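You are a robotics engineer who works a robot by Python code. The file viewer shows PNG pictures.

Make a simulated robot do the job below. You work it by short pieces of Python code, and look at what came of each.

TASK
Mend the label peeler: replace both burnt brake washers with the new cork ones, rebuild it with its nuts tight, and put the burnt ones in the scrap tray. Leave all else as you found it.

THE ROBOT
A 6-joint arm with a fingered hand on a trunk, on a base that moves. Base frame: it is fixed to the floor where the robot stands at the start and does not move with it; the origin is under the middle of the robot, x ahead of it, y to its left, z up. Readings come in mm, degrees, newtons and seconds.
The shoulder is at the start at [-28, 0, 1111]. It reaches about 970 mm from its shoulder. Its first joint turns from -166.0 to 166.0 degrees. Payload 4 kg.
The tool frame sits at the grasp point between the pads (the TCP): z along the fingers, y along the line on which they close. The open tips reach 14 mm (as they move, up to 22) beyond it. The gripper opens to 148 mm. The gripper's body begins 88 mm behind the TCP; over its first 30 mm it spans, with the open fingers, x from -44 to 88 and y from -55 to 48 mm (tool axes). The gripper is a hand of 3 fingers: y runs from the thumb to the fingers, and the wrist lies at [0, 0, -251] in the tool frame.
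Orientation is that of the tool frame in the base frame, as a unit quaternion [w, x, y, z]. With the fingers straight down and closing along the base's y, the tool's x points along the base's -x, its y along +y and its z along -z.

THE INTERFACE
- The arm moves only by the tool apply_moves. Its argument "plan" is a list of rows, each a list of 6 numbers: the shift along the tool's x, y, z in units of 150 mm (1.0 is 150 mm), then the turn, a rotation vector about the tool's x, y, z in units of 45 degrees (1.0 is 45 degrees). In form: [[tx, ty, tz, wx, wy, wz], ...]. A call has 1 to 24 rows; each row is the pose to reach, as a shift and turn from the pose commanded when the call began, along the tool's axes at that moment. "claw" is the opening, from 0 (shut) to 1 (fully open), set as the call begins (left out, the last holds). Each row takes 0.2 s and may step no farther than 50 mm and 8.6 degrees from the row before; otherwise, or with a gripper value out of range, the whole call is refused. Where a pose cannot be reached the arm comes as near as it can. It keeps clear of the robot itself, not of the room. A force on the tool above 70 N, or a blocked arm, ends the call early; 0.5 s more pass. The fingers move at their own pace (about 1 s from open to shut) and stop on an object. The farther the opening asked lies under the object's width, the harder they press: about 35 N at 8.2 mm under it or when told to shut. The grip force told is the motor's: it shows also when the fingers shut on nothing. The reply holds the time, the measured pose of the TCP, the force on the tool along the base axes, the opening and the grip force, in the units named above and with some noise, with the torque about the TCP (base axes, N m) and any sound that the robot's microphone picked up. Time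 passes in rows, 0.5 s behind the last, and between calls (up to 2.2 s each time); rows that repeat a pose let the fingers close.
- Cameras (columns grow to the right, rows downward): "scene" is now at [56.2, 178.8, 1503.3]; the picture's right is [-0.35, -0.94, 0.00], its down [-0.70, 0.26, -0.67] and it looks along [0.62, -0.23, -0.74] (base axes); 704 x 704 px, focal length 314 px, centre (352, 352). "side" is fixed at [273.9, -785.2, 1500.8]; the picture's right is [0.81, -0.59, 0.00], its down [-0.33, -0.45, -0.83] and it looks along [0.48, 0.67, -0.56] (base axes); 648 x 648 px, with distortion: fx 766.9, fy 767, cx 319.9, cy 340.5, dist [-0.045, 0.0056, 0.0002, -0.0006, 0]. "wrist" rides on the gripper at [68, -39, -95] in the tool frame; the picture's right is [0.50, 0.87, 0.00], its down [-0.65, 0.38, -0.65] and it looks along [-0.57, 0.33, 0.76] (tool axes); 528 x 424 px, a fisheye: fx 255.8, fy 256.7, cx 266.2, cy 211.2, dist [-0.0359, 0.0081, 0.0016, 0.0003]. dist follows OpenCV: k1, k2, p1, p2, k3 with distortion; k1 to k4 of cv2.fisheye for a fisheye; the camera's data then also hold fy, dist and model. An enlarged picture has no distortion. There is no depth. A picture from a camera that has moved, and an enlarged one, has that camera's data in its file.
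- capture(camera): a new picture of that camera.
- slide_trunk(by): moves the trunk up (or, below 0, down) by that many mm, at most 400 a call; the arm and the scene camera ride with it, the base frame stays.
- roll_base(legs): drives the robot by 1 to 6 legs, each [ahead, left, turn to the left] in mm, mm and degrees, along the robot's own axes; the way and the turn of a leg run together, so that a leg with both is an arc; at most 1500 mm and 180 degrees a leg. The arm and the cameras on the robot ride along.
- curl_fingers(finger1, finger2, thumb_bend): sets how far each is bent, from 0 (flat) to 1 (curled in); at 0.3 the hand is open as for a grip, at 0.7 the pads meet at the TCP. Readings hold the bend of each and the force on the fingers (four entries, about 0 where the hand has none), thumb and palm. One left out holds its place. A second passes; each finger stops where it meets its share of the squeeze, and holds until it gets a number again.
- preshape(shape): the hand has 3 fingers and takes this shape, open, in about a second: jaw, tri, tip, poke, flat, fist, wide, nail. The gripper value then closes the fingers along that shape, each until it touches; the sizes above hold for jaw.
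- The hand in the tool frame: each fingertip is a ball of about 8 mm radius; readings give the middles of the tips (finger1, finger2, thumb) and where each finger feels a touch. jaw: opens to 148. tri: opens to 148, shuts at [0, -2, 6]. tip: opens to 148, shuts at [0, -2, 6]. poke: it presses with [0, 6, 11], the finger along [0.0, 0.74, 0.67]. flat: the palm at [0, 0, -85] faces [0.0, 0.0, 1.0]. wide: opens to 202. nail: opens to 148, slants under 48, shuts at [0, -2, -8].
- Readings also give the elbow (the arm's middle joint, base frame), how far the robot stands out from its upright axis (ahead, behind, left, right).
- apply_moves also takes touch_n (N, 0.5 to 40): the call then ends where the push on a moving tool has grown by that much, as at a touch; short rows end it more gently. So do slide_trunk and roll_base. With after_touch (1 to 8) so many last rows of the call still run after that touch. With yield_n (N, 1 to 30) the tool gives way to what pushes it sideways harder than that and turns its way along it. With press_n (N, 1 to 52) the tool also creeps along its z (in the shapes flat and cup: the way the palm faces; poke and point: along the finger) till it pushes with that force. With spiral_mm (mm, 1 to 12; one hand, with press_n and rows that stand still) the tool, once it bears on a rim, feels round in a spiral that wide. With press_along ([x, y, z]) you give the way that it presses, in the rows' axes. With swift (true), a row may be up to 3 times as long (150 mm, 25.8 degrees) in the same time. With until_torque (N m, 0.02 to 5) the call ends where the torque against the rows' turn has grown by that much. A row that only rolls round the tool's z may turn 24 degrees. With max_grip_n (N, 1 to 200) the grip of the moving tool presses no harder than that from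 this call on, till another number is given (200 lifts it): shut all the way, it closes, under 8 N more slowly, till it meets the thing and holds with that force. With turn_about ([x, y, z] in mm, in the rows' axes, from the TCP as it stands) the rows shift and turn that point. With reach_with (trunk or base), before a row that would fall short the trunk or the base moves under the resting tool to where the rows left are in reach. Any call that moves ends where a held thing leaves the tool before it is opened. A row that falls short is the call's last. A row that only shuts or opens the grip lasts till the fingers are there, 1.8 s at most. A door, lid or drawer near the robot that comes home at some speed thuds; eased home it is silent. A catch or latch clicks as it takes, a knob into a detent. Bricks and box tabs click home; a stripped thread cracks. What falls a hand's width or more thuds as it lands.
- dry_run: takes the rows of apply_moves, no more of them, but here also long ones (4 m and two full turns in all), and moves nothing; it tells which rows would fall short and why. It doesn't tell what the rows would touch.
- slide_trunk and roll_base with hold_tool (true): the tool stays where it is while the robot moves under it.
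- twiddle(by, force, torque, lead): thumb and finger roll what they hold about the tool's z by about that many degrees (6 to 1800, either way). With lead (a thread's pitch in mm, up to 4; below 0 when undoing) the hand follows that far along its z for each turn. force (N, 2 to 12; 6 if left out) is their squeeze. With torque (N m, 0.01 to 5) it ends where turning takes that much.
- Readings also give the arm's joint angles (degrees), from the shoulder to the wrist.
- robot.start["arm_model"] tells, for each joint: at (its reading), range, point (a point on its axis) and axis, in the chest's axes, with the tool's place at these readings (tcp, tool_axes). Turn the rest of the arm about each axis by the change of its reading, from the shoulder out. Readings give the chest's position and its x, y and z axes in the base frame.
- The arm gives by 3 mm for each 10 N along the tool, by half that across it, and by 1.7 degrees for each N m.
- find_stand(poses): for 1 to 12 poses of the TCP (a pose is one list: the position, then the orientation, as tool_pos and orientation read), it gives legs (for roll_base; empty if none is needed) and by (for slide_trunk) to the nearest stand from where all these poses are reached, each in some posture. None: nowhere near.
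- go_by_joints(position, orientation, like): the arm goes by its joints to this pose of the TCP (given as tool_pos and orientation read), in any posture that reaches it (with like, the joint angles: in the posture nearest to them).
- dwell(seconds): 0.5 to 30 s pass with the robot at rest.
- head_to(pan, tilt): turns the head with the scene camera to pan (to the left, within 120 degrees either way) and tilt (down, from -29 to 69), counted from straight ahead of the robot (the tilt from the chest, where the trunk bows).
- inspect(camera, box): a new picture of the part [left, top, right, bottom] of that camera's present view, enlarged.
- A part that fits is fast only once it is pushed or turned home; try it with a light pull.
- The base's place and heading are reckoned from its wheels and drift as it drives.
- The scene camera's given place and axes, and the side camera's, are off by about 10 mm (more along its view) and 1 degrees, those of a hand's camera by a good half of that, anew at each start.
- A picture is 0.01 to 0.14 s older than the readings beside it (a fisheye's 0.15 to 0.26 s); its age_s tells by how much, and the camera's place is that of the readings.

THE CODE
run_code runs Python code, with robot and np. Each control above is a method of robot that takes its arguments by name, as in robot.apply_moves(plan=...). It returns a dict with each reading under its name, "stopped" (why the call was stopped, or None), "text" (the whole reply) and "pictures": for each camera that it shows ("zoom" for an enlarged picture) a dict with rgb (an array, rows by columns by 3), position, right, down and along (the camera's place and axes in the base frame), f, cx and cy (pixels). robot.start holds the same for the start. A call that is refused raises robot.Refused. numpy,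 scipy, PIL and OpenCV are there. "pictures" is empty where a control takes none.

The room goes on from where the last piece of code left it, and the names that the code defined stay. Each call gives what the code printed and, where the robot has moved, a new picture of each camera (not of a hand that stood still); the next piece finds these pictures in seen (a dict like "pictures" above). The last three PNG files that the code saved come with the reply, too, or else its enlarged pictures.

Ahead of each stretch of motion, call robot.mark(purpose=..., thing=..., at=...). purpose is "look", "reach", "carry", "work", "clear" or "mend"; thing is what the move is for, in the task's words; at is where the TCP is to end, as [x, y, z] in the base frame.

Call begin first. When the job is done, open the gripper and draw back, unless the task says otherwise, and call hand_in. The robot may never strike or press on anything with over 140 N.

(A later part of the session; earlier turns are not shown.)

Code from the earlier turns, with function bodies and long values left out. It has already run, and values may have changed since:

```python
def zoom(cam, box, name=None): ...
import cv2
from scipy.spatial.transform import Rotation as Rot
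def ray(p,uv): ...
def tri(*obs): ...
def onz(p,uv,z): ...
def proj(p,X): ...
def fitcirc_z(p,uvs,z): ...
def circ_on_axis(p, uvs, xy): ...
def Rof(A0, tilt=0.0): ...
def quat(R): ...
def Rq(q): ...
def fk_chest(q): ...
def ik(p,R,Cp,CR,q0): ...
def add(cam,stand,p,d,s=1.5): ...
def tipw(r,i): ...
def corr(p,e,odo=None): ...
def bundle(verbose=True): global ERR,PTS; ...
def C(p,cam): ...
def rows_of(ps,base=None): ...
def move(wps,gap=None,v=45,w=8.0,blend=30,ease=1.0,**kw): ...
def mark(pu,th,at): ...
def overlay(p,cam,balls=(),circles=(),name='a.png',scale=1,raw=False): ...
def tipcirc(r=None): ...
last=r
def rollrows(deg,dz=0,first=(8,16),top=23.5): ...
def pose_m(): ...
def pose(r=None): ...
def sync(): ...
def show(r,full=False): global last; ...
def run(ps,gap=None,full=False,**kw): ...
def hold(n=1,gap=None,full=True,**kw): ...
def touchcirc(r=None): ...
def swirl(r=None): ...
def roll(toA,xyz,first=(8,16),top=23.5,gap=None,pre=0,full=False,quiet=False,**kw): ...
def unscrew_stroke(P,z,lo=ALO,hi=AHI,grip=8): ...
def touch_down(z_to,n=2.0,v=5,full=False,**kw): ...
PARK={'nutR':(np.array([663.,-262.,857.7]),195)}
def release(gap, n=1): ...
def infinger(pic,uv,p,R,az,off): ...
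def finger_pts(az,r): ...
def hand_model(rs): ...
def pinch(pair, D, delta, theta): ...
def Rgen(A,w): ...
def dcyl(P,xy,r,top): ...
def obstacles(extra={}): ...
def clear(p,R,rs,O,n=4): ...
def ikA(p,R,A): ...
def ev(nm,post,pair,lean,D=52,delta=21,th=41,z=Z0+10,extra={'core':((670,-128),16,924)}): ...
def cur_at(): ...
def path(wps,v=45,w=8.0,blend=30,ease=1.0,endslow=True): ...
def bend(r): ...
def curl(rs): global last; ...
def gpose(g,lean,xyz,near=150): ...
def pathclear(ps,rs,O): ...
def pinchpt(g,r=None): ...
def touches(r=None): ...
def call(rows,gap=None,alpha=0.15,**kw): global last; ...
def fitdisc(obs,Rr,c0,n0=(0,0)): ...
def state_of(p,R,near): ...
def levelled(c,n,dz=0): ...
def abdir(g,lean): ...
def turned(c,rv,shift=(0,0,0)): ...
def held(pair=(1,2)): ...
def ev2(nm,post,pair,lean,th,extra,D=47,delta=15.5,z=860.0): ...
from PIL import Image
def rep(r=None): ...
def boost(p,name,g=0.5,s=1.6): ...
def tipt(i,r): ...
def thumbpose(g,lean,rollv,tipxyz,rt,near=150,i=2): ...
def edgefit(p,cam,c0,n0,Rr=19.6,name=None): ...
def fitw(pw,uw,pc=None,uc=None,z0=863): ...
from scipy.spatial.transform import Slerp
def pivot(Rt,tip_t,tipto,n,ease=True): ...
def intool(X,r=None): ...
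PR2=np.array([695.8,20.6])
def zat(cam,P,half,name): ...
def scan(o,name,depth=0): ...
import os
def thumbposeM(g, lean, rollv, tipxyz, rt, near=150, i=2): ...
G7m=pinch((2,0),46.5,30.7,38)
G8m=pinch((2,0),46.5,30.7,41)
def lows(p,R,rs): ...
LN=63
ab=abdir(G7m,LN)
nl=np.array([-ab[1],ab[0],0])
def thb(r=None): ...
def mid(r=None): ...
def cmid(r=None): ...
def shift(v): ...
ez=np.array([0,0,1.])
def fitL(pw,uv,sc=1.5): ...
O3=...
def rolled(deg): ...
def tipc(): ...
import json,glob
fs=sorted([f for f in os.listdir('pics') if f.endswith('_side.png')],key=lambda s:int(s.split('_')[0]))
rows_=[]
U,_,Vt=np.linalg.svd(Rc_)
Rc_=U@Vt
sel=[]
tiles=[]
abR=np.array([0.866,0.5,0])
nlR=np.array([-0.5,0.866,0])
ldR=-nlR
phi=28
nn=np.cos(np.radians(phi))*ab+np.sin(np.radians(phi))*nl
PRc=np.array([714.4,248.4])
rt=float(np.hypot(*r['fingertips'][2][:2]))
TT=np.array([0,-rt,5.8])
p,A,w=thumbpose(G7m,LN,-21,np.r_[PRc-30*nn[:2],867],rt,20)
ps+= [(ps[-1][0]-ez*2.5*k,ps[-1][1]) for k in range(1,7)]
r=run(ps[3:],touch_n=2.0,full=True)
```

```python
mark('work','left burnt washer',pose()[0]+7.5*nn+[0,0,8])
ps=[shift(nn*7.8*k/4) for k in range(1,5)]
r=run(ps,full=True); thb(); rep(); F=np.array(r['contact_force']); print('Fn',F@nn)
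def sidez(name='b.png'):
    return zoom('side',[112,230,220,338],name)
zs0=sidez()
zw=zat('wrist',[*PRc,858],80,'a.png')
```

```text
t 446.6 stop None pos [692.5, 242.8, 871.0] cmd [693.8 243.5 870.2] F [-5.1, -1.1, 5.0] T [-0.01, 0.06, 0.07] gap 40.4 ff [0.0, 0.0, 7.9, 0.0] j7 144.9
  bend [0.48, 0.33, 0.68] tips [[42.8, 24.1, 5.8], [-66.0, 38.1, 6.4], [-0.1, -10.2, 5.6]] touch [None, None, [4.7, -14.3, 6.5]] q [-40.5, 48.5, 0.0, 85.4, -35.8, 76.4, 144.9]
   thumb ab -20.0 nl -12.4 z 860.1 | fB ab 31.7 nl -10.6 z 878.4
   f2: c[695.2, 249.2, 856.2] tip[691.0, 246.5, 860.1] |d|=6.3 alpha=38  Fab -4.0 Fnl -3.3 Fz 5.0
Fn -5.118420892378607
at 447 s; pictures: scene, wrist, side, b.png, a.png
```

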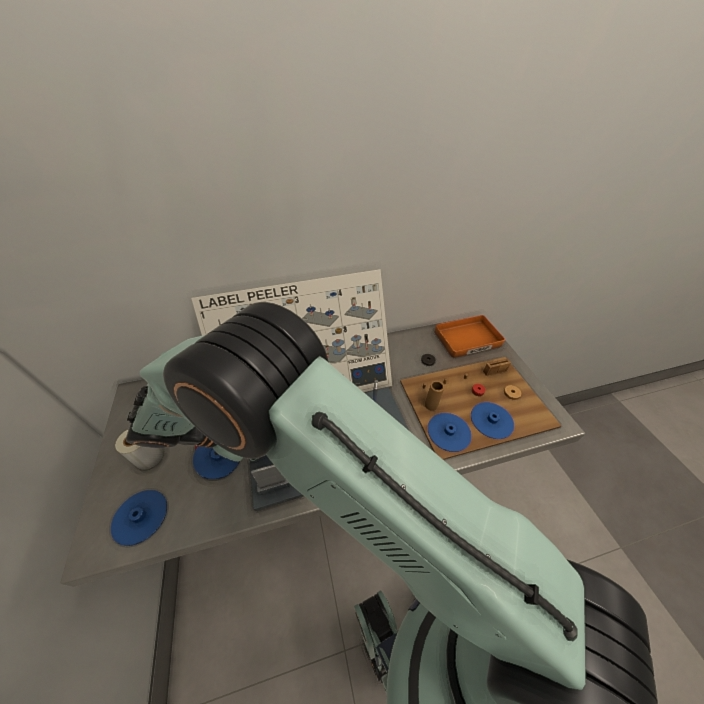

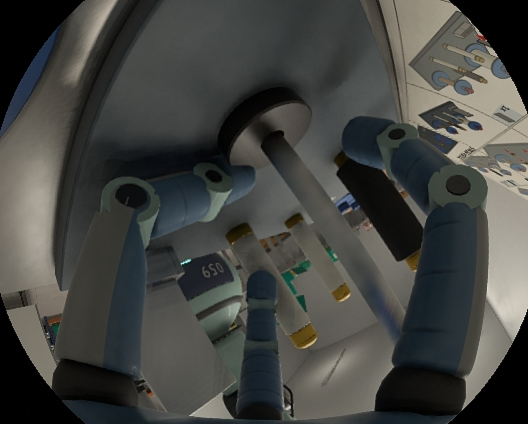

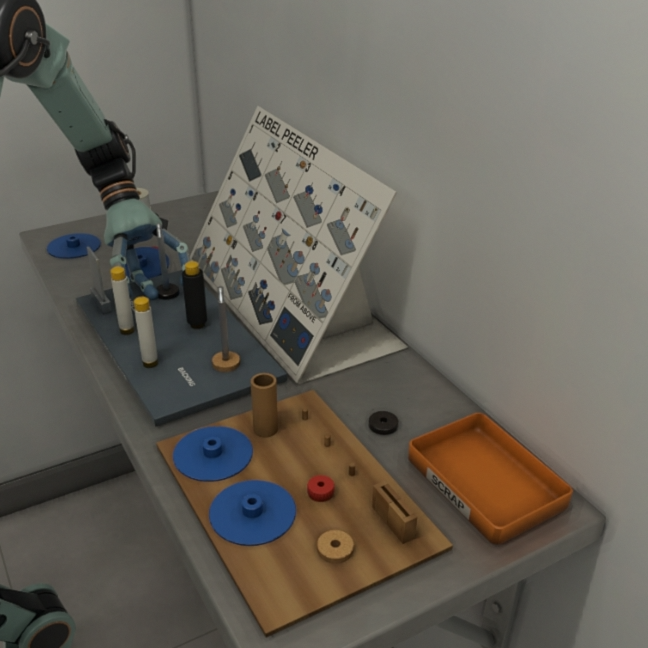

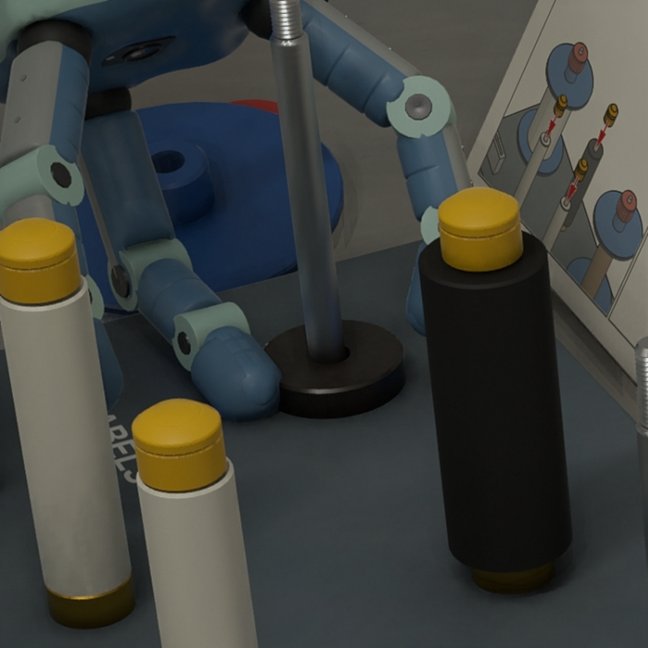

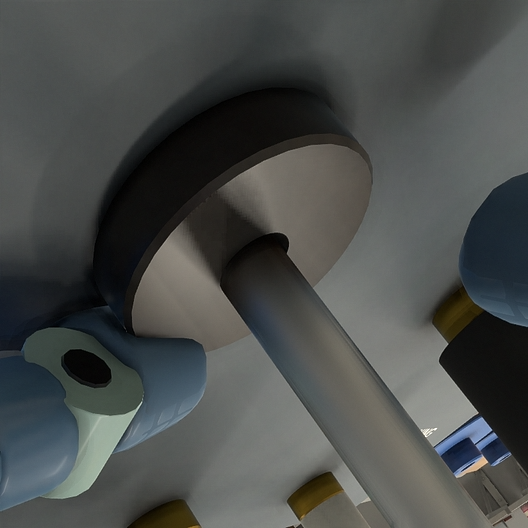

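```python
ps=pivot(rolled(-8),TT,tipc()+15*ez+0.3*nn,2,ease=False)
ps+=[(ps[-1][0]-ez*k,ps[-1][1]) for k in (1.5,2.5,3.2)]
r=run(ps,full=True); thb(); rep(); F=np.array(r['contact_force']); print('Fn',F@nn)
zs1=sidez()
zw=zat('wrist',[*PRc,864],80,'a.png')
```

```text
t 448.3 stop None pos [691.9, 243.5, 881.5] cmd [692.5 244.2 882.3] F [1.0, -0.4, 0.1] T [0.01, 0.03, 0.01] gap 40.4 ff [0.0, 0.0, 0.1, 0.0] j7 154.0
  bend [0.48, 0.33, 0.68] tips [[42.8, 24.1, 5.8], [-66.0, 38.1, 6.4], [-0.2, -10.4, 4.7]] touch None q [-42.8, 47.7, 0.0, 87.9, -41.2, 77.1, 154.0]
   thumb ab -19.8 nl -11.4 z 870.7 | fB ab 29.4 nl -10.3 z 895.6
     Fab 1.1 Fnl 0.1 Fz 0.1
Fn 0.9928667325814782
at 448 s; pictures: scene, wrist, side, b.png, a.png
```

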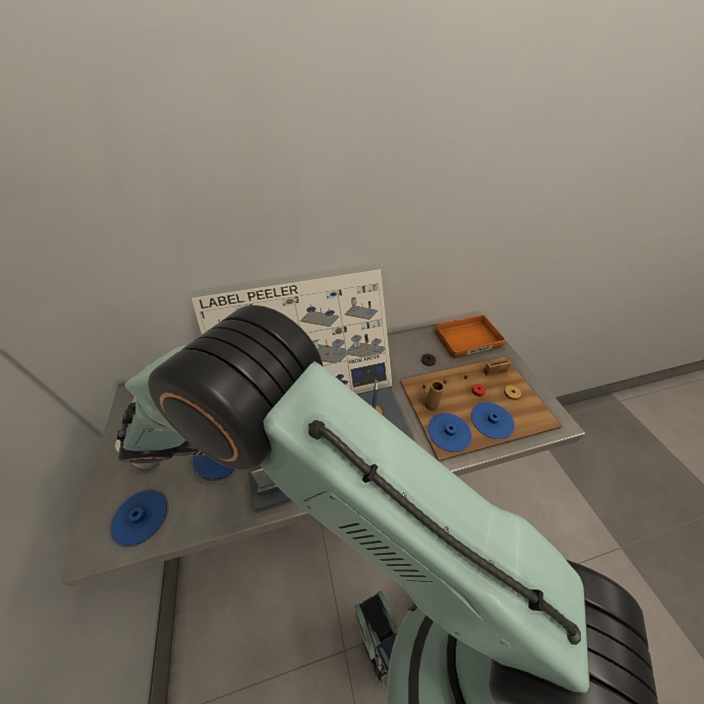

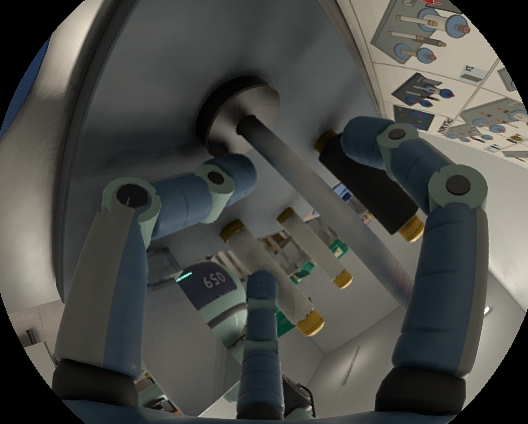

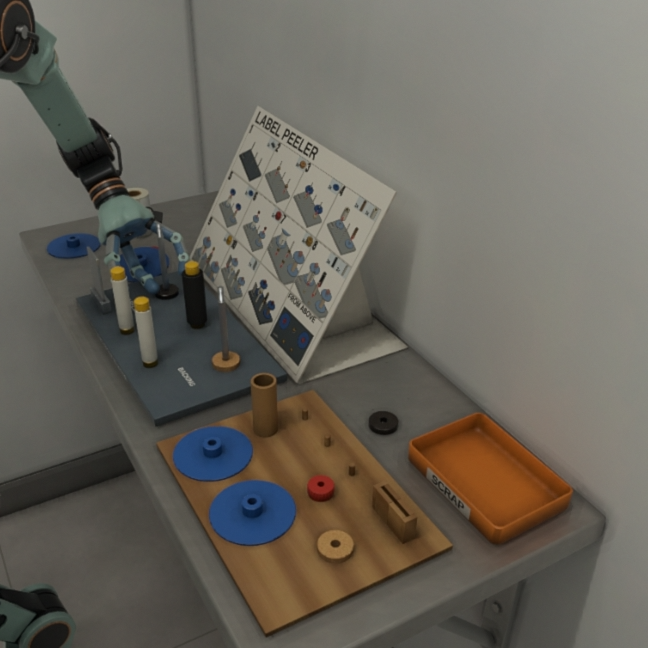

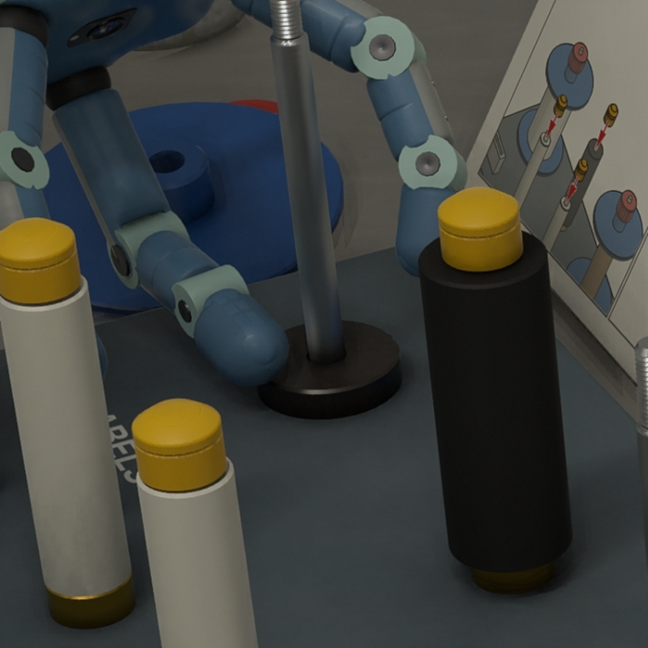

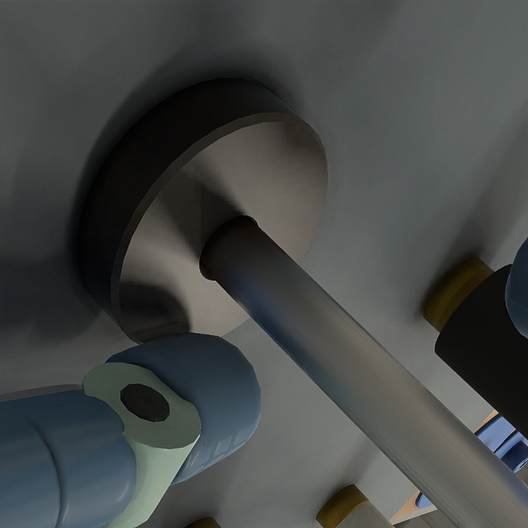

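```python
mark('mend','left burnt washer',[692.5,243,871])
p0=np.array([686.,243.4,870.2])
R0=rolled(8); pc_,Rc_0=pose()
ps=[((pc_+p0+[0,0,9])/2+np.array([-1.5,0,0]),rolled(4)),(p0+[0,0,5],R0),(p0+[0,0,1.5],R0),(p0,R0),(p0,R0)]+[(p0+nn*8.2*k/4,R0) for k in range(1,5)]
r=run(ps,full=True); thb(); rep(); F=np.array(r['contact_force']); print('Fn',F@nn)
zs0=sidez('c.png')
mark('work','left burnt washer',pose()[0]+[0,0,9])
ps=pivot(rolled(-4),TT,tipc()+9*ez,3,ease=False)
r=run(ps,full=True); thb(); rep(); F=np.array(r['contact_force']); print('Fn',F@nn)
zs1=sidez()
zw=zat('wrist',[*PRc,860],80,'a.png')
```

```text
t 450.6 stop None pos [692.0, 244.2, 869.2] cmd [694.2 243.5 870.2] F [-6.6, 1.5, 4.0] T [0.04, 0.03, 0.03] gap 39.7 ff [0.1, 0.1, 9.8, 0.0] j7 144.8
  bend [0.48, 0.33, 0.69] tips [[42.8, 24.1, 5.8], [-66.0, 38.1, 6.4], [0.2, -9.6, 6.0]] touch [None, None, [4.2, -12.2, 7.7]] q [-40.5, 48.6, 0.0, 85.1, -35.7, 76.4, 144.8]
   thumb ab -20.5 nl -11.8 z 858.3 | fB ab 30.7 nl -9.6 z 876.5
   f2: c[694.4, 248.3, 854.9] tip[690.8, 247.2, 858.3] |d|=5.1 alpha=42  Fab -6.6 Fnl -1.7 Fz 4.0
Fn -6.572816178376258
t 451.7 stop None pos [693.6, 243.2, 879.4] cmd [693.4 243.9 879.4] F [-3.5, 0.0, 0.6] T [-0.01, 0.05, -0.02] gap 43.0 ff [0.0, 0.1, 3.9, 0.1] j7 149.0
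  bend [0.48, 0.33, 0.69] tips [[42.8, 24.1, 5.8], [-66.0, 38.1, 6.4], [0.3, -16.1, 7.6]] touch [None, None, [5.3, -17.4, 14.7]] q [-41.5, 47.7, 0.0, 86.6, -38.2, 76.8, 149.0]
   thumb ab -19.9 nl -9.0 z 862.7 | fB ab 32.0 nl -9.9 z 889.9
   f2: c[697.6, 245.8, 856.5] tip[692.6, 249.4, 862.7] |d|=8.7 alpha=45  Fab -3.1 Fnl -1.6 Fz 0.6
Fn -3.49946693304737
at 452 s; pictures: scene, wrist, side, c.png, b.png, a.png
```

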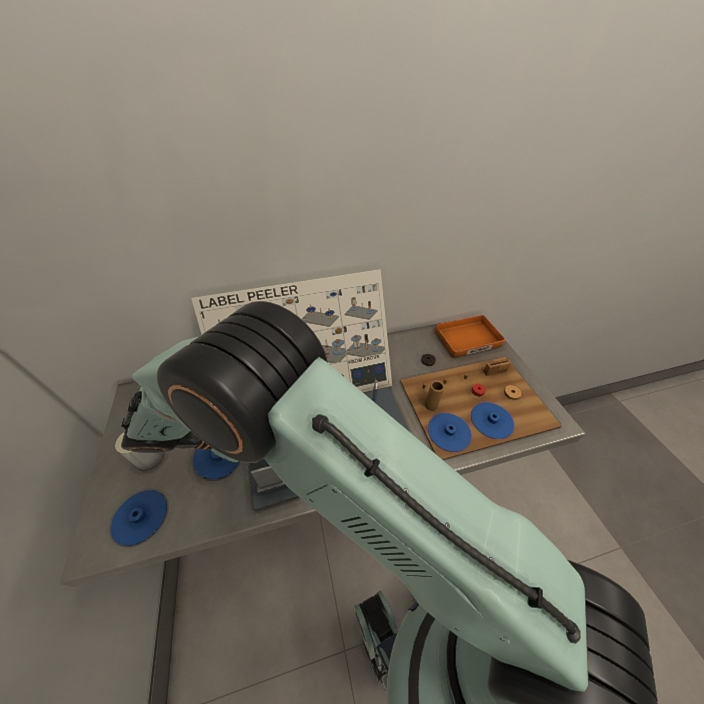

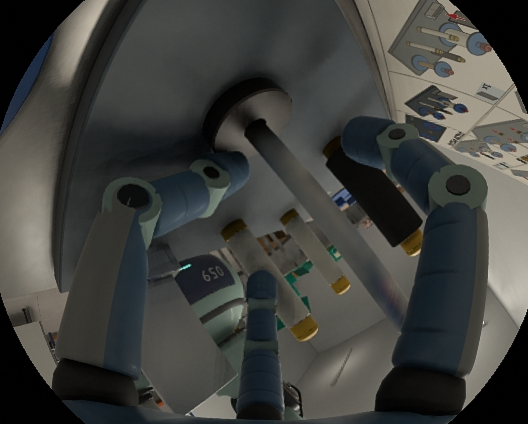

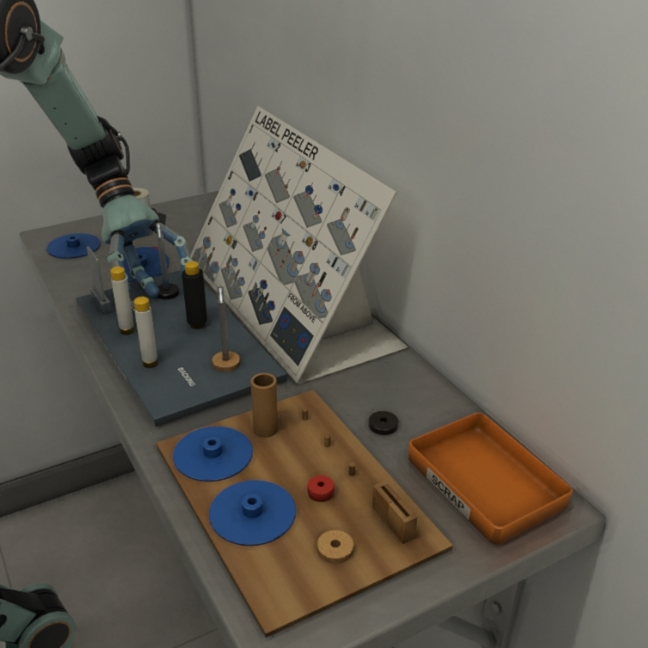

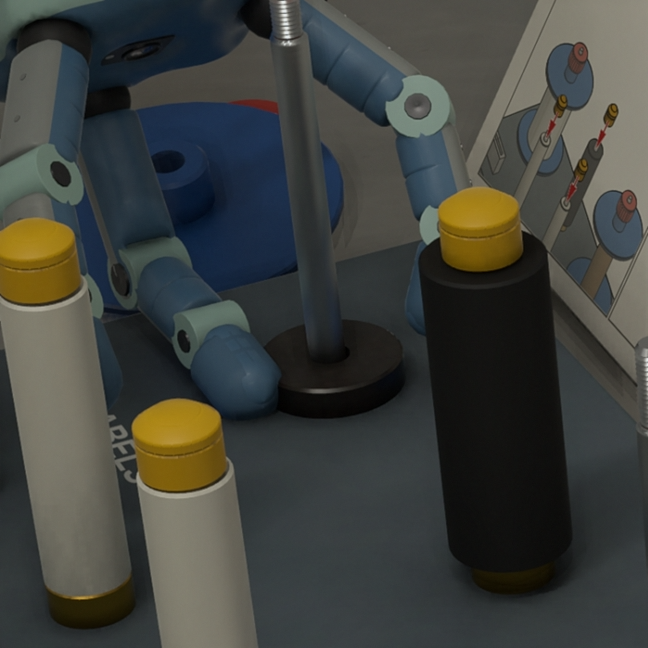

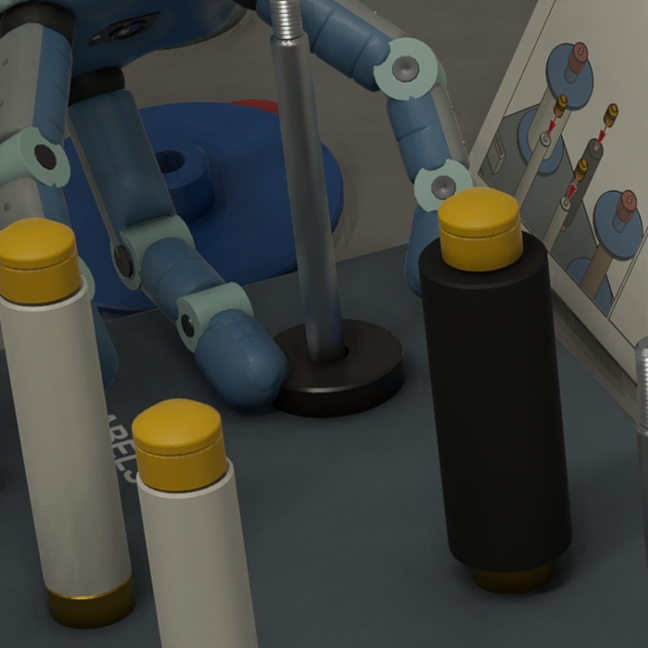

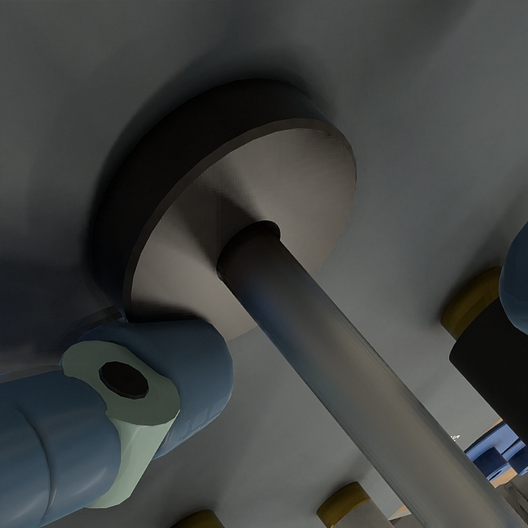

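```python
tiles=[];tl2=[]
for n,J,im in rows_:
    if n in (205,209,214,218,223,236,241,246,250,261,265,286,291,301,305,338,346,367,372,389,393,398,445,449):
        Rw=np.array([J['right'],J['down'],J['along']]).T@Rc_; p=np.array(J['position'])-Rw@np.array([68,-39,-95.])
        w=np.array(Image.open(f'pics/{n}_wrist.png').convert('RGB')).astype(float)
        t_=cv2.resize(np.clip((w[110:290,170:350]/255)**0.6*300,0,255).astype(np.uint8),(216,216),interpolation=cv2.INTER_CUBIC)
        t_=np.ascontiguousarray(t_); cv2.putText(t_,f'{n} z{p[2]:.0f}',(2,14),0,0.5,(255,255,0),1); tiles.append(t_)
        t_=cv2.resize(np.clip(im[330:384,200:254]*2.0,0,255).astype(np.uint8),None,fx=4,fy=4,interpolation=cv2.INTER_CUBIC)
        t_=np.ascontiguousarray(t_); cv2.putText(t_,f'{n} z{p[2]:.0f}',(2,14),0,0.5,(255,255,0),1); cv2.line(t_,(0,164),(216,164),(0,255,0),1); tl2.append(t_)
Image.fromarray(np.vstack([np.hstack(tiles[i:i+6]) for i in range(0,24,6)])).save('a.png')
Image.fromarray(np.vstack([np.hstack(tl2[i:i+6]) for i in range(0,24,6)])).save('b.png')
```

```text
at 452 s; pictures: a.png, b.png
```

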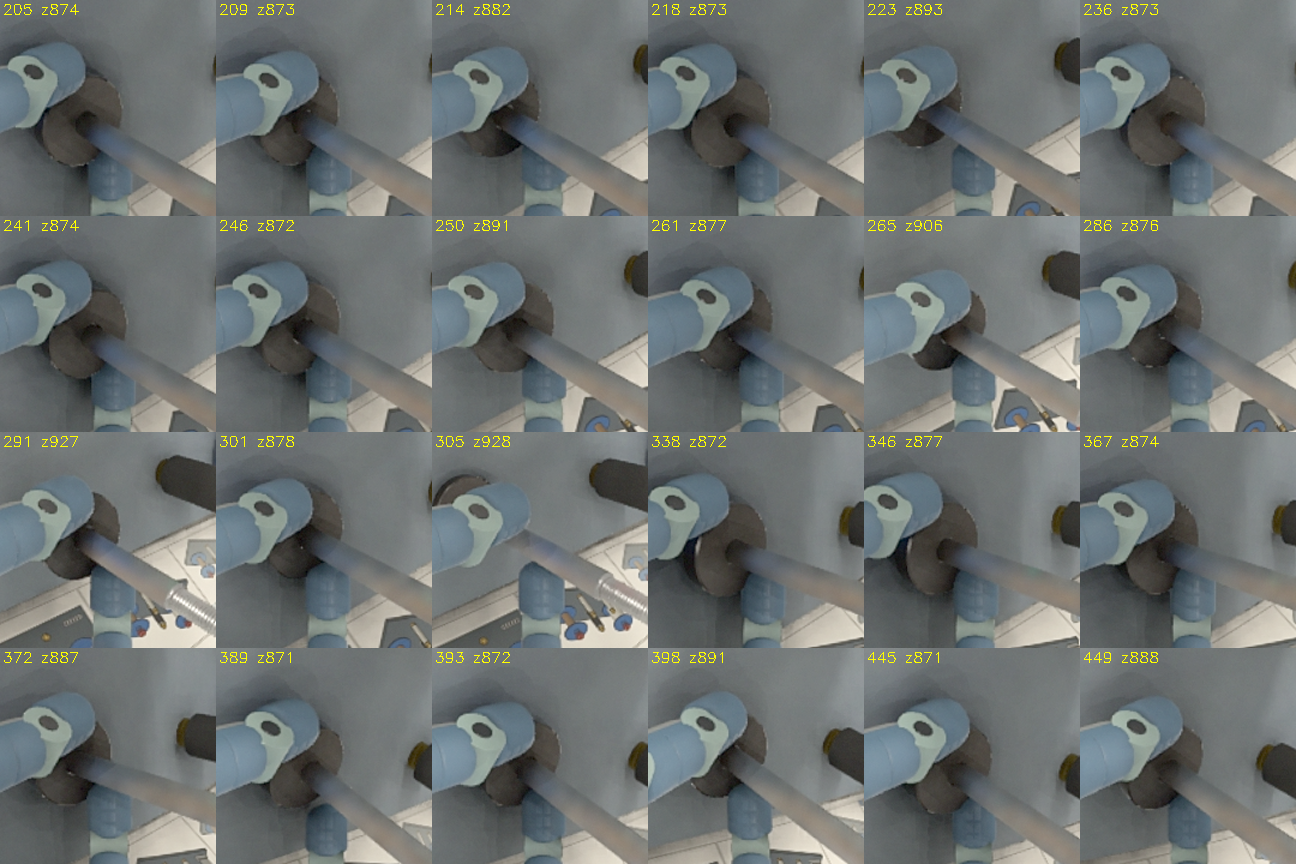

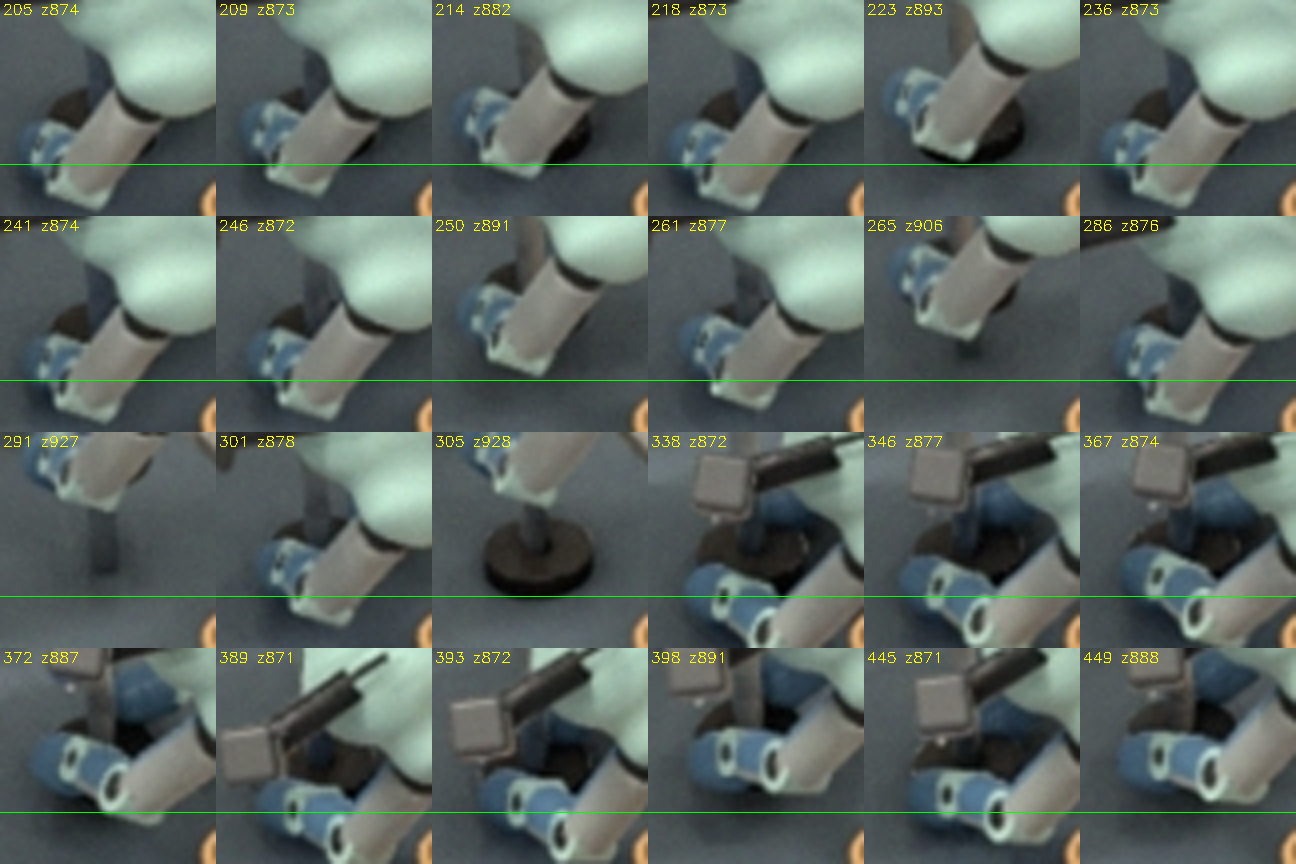

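```python
PRc=np.array([714.7,247.9]); TT=np.array([0,-11.5,5.8])
O3=obstacles({'Lpost':(PRc,5,980),'roll':(PARK['roll'][0][:2],30,915),'lf':((725,379.4),50,856),'lfhub':((723.5,377),13,863)})
p,A,w=thumbpose(G8m,LN,-0.7,np.r_[PRc-27.5*ab[:2],868],11.5,20); RL=Rgen(A,w)
mark('mend','left burnt washer',p-[0,0,8])
pc_,Rc0=pose(); t0_=tipc(); t1_=np.r_[PRc-27.5*ab[:2],868.5]
S=Slerp([0,1],Rot.from_matrix([Rc0,RL])); ps=[]
for s,bow in ((0.12,4),(0.36,4),(0.62,2.5),(0.86,1),(1,0)):
    Rk=S(s).as_matrix(); ps.append((t0_+(t1_-t0_)*s-bow*nn-Rk@TT,Rk))
print([clear(*q,[49,76,11.5],O3,2) for q in ps]); print(clear(ps[-1][0]+8.5*ab-[0,0,9],RL,[49,76,11.5],O3,4))
r=run(ps); thb()
zw=zat('wrist',[*PRc,862],90,'a.png')
overlay(zw,'wrist',balls=[(tipw(last,2),8),(tipw(last,0),8)],circles=[([*PRc,858],20),([*PRc,850],20),([*PRc,880],5)],name='a.png',scale=1.5)
```

```text
[[(10.6, 'f1', 'W1'), (11.4, 'f2', 'Lpost')], [(12.3, 'f2', 'Lpost'), (13.4, 'f0', 'Lpost')], [(12.2, 'f2', 'Lpost'), (13.4, 'f0', 'Lpost')], [(12.4, 'f2', 'Lpost'), (12.4, 'palm', 'Lpost')], [(11.3, 'palm', 'Lpost'), (12.5, 'f2', 'Lpost')]]
[(4.0, 'f2', 'Lpost'), (7.4, 'palm', 'Lpost'), (15.0, 'f1', 'Lpost'), (21.6, 'f0', 'Lpost')]
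t 452.9 stop None pos [696.4, 252.8, 877.8] cmd [695.6 254.3 878.6] F [-0.5, 0.0, 0.2] T [-0.03, 0.01, -0.03] gap 43.4 ff [0.0, 0.0, 0.0, 0.0] j7 122.2
   thumb ab -28.7 nl -0.8 z 862.1 | fB ab 29.7 nl -0.3 z 867.6
at 453 s; pictures: scene, wrist, side, a.png
```

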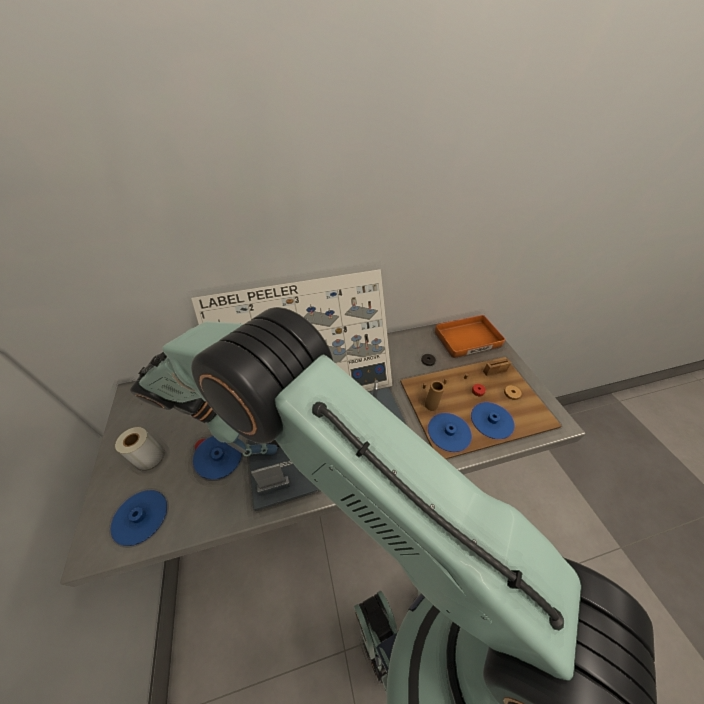

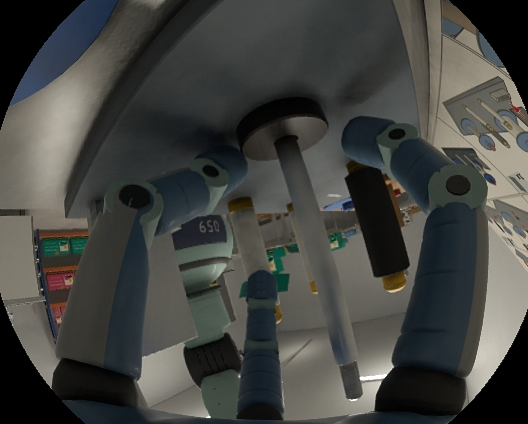

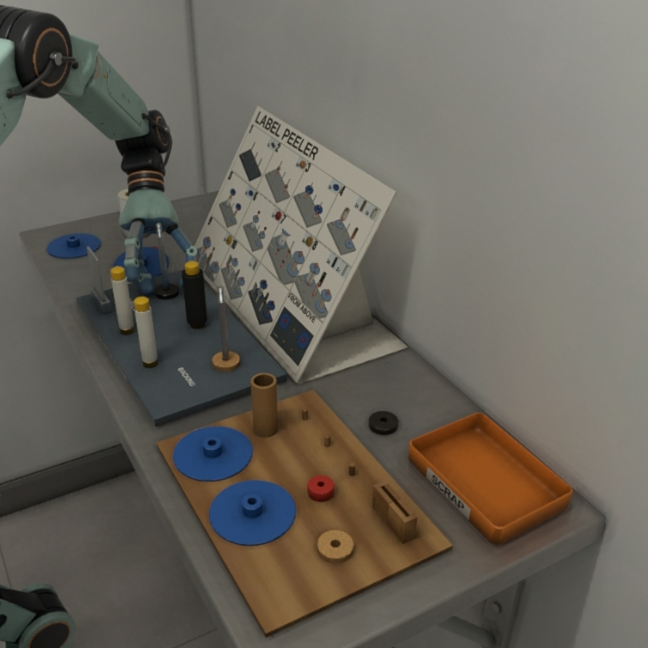

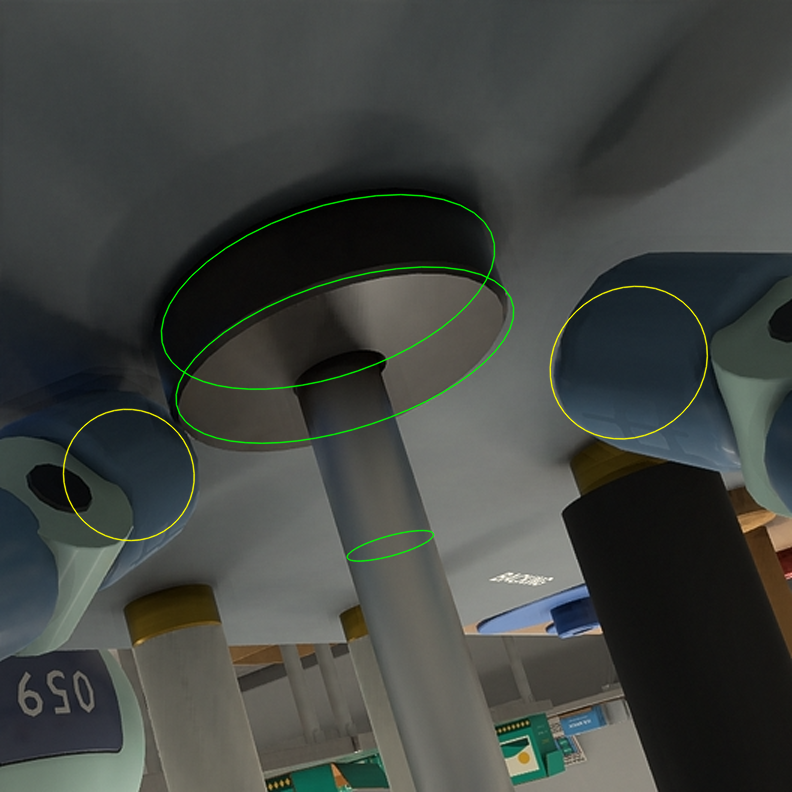

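```python
print(last['text'])
```

```text
clock: 452.9
tool_pos: [696.4, 252.8, 877.8]
orientation: [0.293, 0.93, 0.111, -0.19]
contact_force: [-0.5, 0.0, 0.2]
torque: [-0.03, 0.01, -0.03]
finger_gap: 43.4
finger_force: 0.1
shape: fingers
bend: [0.48, 0.33, 0.69]
finger forces: [0.0, 0.0, 0.0, 0.1, 0.0, 0.0]
fingertips: [[42.8, 24.1, 5.8], [-66.0, 38.1, 6.4], [0.4, -16.3, 9.7]]
joint angles: [-35.7, 52.8, 0.0, 72.1, -22.2, 87.0, 122.2]
elbow: [545.2, 225.2, 1269.8]
joints allow a turn about the tool's z of: [50.0, -290.0]
trunk travel left (down, up): [-262.0, 55.0]
robot x, y, heading: [290.8, 37.5, -0.4]
stands out: [543.0, 286.0, 432.0, 260.0]
chest position: [230.7, 36.5, 1114.5]
chest axes: [[0.9895, -0.0041, -0.1448], [0.0041, 1.0, 0.0], [0.1448, -0.0006, 0.9895]]
head pan, tilt: [-20.6, 48.1]
at 453 s; pictures: none, as the robot has not moved
```

```python
ps=[shift(-ez*9.6*k/4+0.6*nl*k/4) for k in range(1,5)]
r=run(ps,touch_n=7,full=True); thb(); rep()
zw=zat('wrist',[*PRc,858],90,'a.png')
overlay(zw,'wrist',balls=[(tipw(last,2),8),(tipw(last,0),8)],circles=[([*PRc,858],20),([*PRc,850],20),([*PRc,880],5)],name='a.png',scale=1.5)
```

```text
t 454.5 stop stopped in row 4: the force on the tool changed by as much as was asked; the commanded pose now lies on the row's line, as far along as the tool got pos [695.7, 254.4, 871.6] cmd [695.8 254.7 871.6] F [-0.9, -0.2, 3.1] T [0.01, 0.02, -0.03] gap 41.3 ff [0.0, 0.0, 4.5, 0.1] j7 122.3
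  bend [0.48, 0.33, 0.69] tips [[42.8, 24.1, 5.8], [-66.0, 38.1, 6.4], [0.4, -12.5, 7.8]] touch [None, None, [4.3, -12.6, 15.7]] q [-35.7, 53.5, 0.0, 71.7, -22.2, 86.7, 122.3]
   thumb ab -27.6 nl -0.6 z 859.2 | fB ab 28.4 nl 0.8 z 861.5
   f2: c[691.0, 255.7, 851.6] tip[689.8, 259.9, 859.2] |d|=8.8 alpha=60  Fab -0.7 Fnl -0.6 Fz 3.1
at 454 s; pictures: scene, wrist, side, a.png
```

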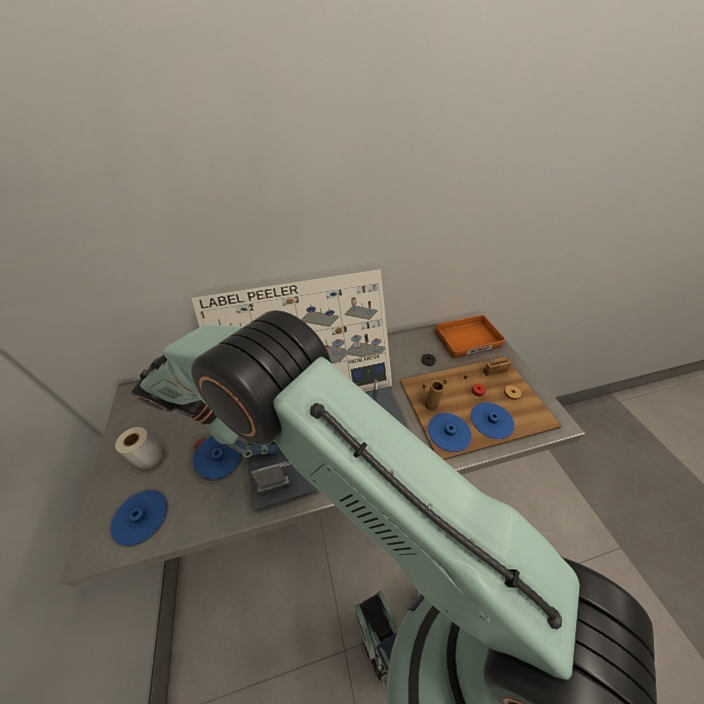

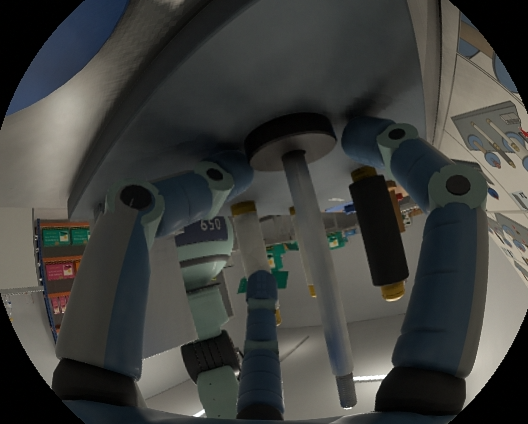

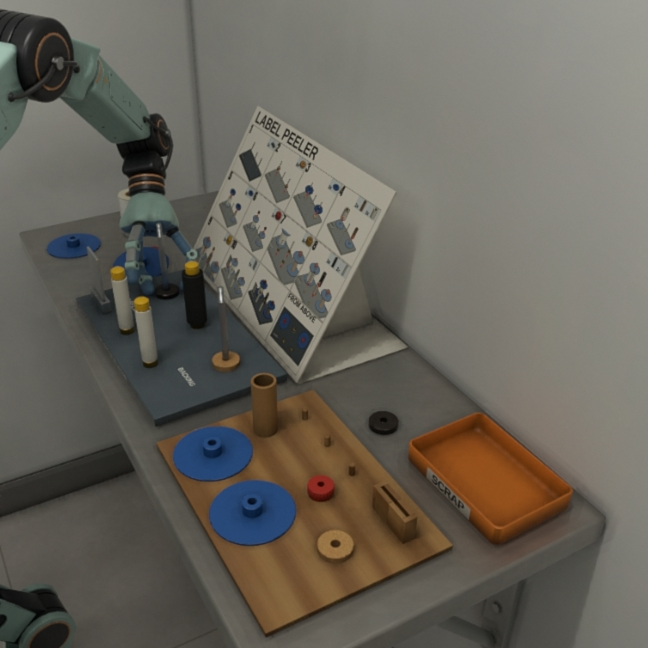

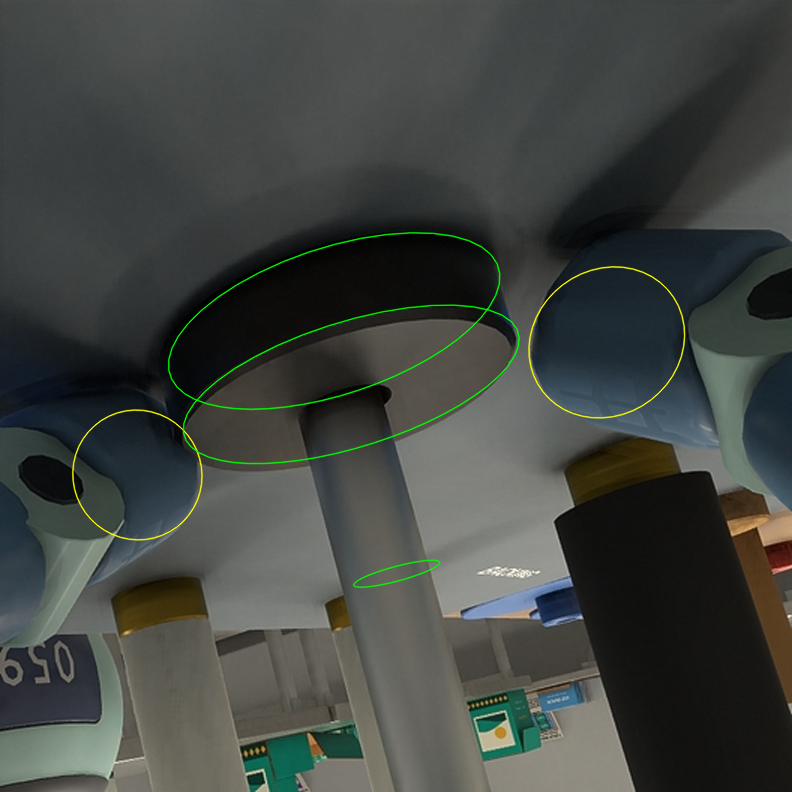

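```python
PRc=np.array([714.2,248.2])
mark('work','left burnt washer',pose()[0]+4*ab+[0,0,12])
ps=pivot(rolled(0.7),TT,tipc()+3.8*ab-1.3*ez,2,ease=False)
r=run(ps,full=True); thb(); rep()
r=curl([38.5,None,None]); thb(); rep(); mid(); cmid()
zw=zat('wrist',[*PRc,858],90,'a.png')
overlay(zw,'wrist',balls=[(tipw(last,2),8),(tipw(last,0),8)],circles=[([*PRc,858.7],20),([*PRc,880],5)],name='a.png',scale=1.5)
```

```text
t 455.1 stop None pos [697.2, 254.6, 871.6] cmd [699.3 252.9 870.2] F [-6.0, 2.1, 6.3] T [0.05, 0.12, 0.01] gap 41.1 ff [0.0, 0.0, 10.4, 0.1] j7 121.4
  bend [0.48, 0.33, 0.69] tips [[42.8, 24.1, 5.8], [-66.0, 38.1, 6.4], [0.4, -12.8, 6.6]] touch [None, None, [4.1, -11.7, 12.6]] q [-35.3, 54.0, 0.0, 70.6, -21.9, 87.4, 121.4]
   thumb ab -26.1 nl 1.1 z 860.1 | fB ab 30.1 nl 1.5 z 860.8
   f2: c[693.3, 257.0, 854.5] tip[691.4, 261.1, 860.1] |d|=7.2 alpha=51  Fab -6.3 Fnl -0.9 Fz 6.3
t 456.3 stop None pos [697.7, 254.3, 871.8] cmd [699.3 252.9 870.2] F [-5.0, 1.1, 8.3] T [0.02, 0.08, 0.03] gap 33.9 ff [2.5, 0.0, 12.1, 0.0] j7 121.3
  bend [0.52, 0.33, 0.69] tips [[35.1, 20.8, 6.3], [-66.0, 38.1, 6.4], [0.4, -12.8, 6.6]] touch [[33.6, 14.9, 7.9], None, [4.8, -12.2, 13.2]] q [-35.3, 54.0, 0.0, 70.6, -22.0, 87.5, 121.3]
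  r [40.8 76.2 12.8]
   thumb ab -25.5 nl 1.1 z 860.3 | fB ab 22.7 nl -0.7 z 862.3
   f0: c[730.3, 240.9, 858.8] tip[734.1, 237.2, 862.3] |d|=6.4 alpha=33 | f2: c[694.1, 256.9, 853.7] tip[691.9, 260.8, 860.3] |d|=8.0 alpha=56  Fab -5.0 Fnl -1.3 Fz 8.3
   mid ab -1.4 nl 0.2 z 861.3 |AB| 48.3 dz(fB-th) 2.0
   contacts mid ab -2.1 nl -0.3 z 856.2 width 39.9 dz 5.1
at 456 s; pictures: scene, wrist, side, a.png
```

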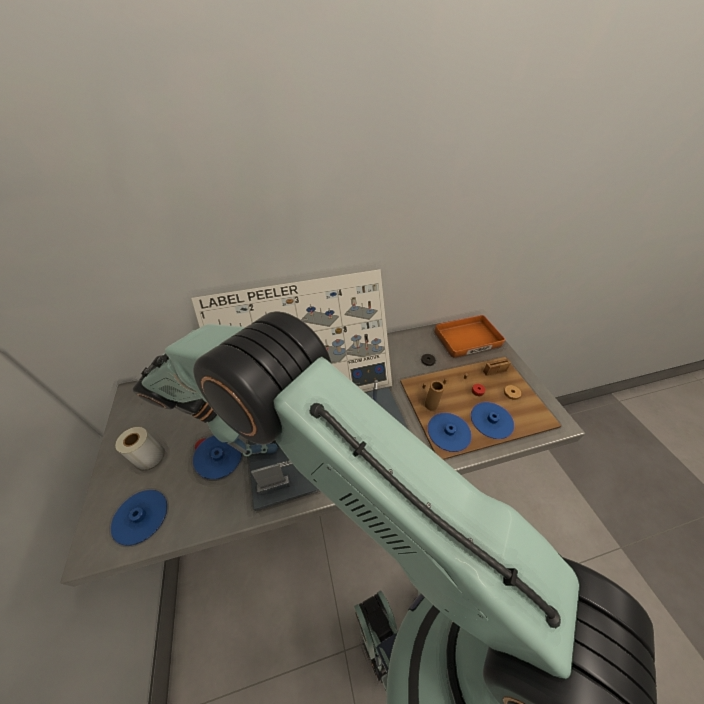

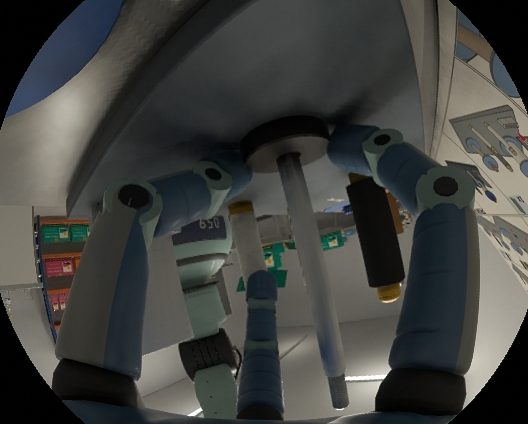

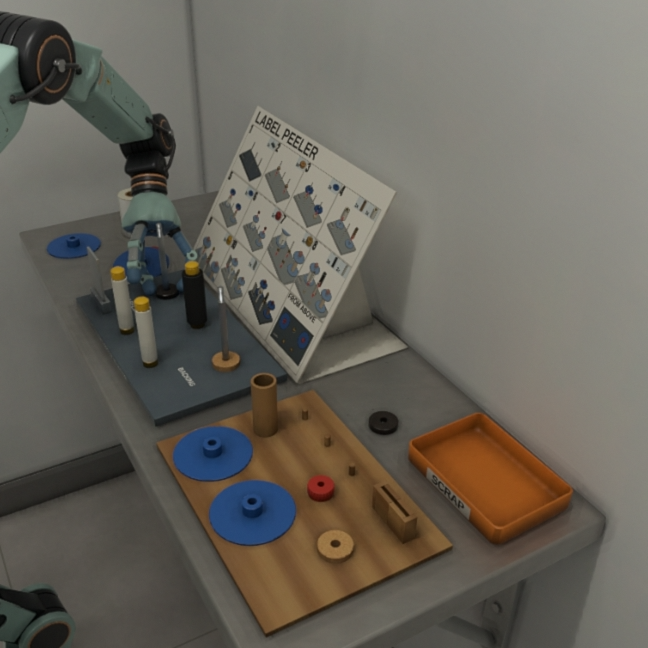

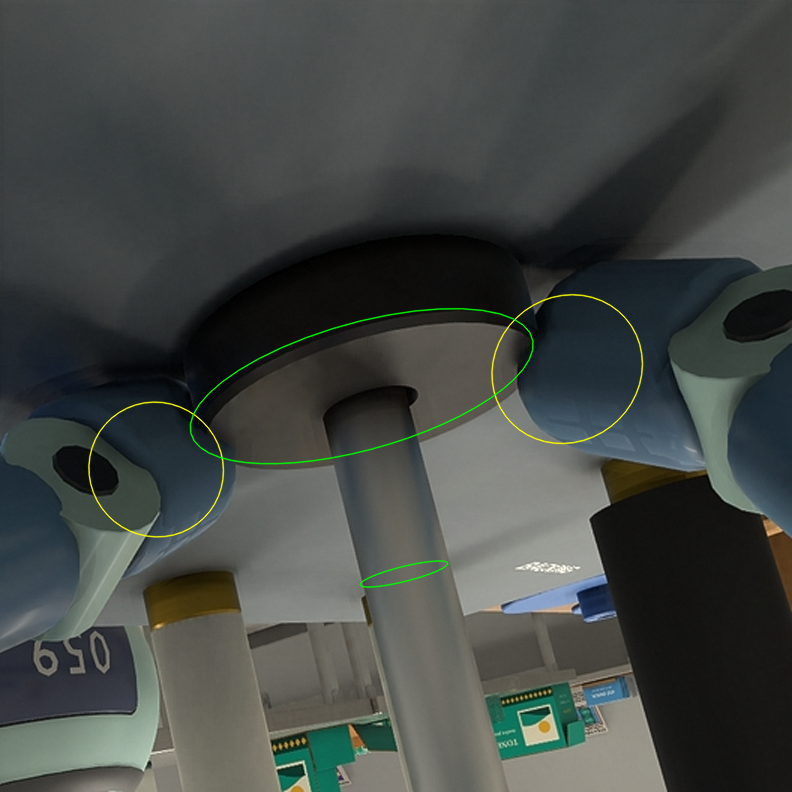

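```python
r=curl([45,None,None]); thb()
ps=pivot(rolled(3.0),TT,tipc()+0.3*ez,2,ease=False)
r=run(ps,full=True); thb(); rep()
```

```text
t 457.3 stop None pos [697.3, 254.6, 872.2] cmd [699.3 252.9 870.2] F [-4.8, 2.5, 5.6] T [0.05, 0.14, 0.0] gap 38.1 ff [0.0, 0.0, 9.9, 0.0] j7 121.2
  bend [0.5, 0.33, 0.68] tips [[38.6, 23.6, 5.8], [-66.0, 38.1, 6.4], [-0.3, -12.2, 5.5]] touch [None, None, [4.1, -11.3, 11.6]] q [-35.3, 54.1, 0.0, 70.6, -21.8, 87.4, 121.2]
  r [45.2 76.2 12.2]
   thumb ab -26.2 nl 1.2 z 862.1 | fB ab 26.6 nl -0.2 z 862.8
t 458.2 stop None pos [698.8, 253.0, 871.9] cmd [699.8 252.7 870.1] F [-4.0, 2.8, 6.0] T [-0.03, -0.07, 0.04] gap 37.3 ff [3.2, 0.0, 6.1, 0.0] j7 118.2
  bend [0.51, 0.33, 0.68] tips [[38.0, 22.9, 5.5], [-66.0, 38.1, 6.4], [0.8, -13.3, 7.3]] touch [[39.7, 20.6, 14.4], None, [4.0, -10.9, 11.5]] q [-34.5, 54.6, 0.0, 69.2, -20.3, 88.6, 118.2]
   thumb ab -24.6 nl 0.4 z 859.9 | fB ab 27.3 nl -0.4 z 860.6
   f0: c[736.1, 232.4, 852.0] tip[738.3, 235.4, 860.6] |d|=9.4 alpha=67 | f2: c[694.7, 255.8, 856.3] tip[692.4, 259.8, 859.9] |d|=5.9 alpha=38  Fab -4.8 Fnl 0.7 Fz 6.0
at 458 s; pictures: scene, wrist, side
```

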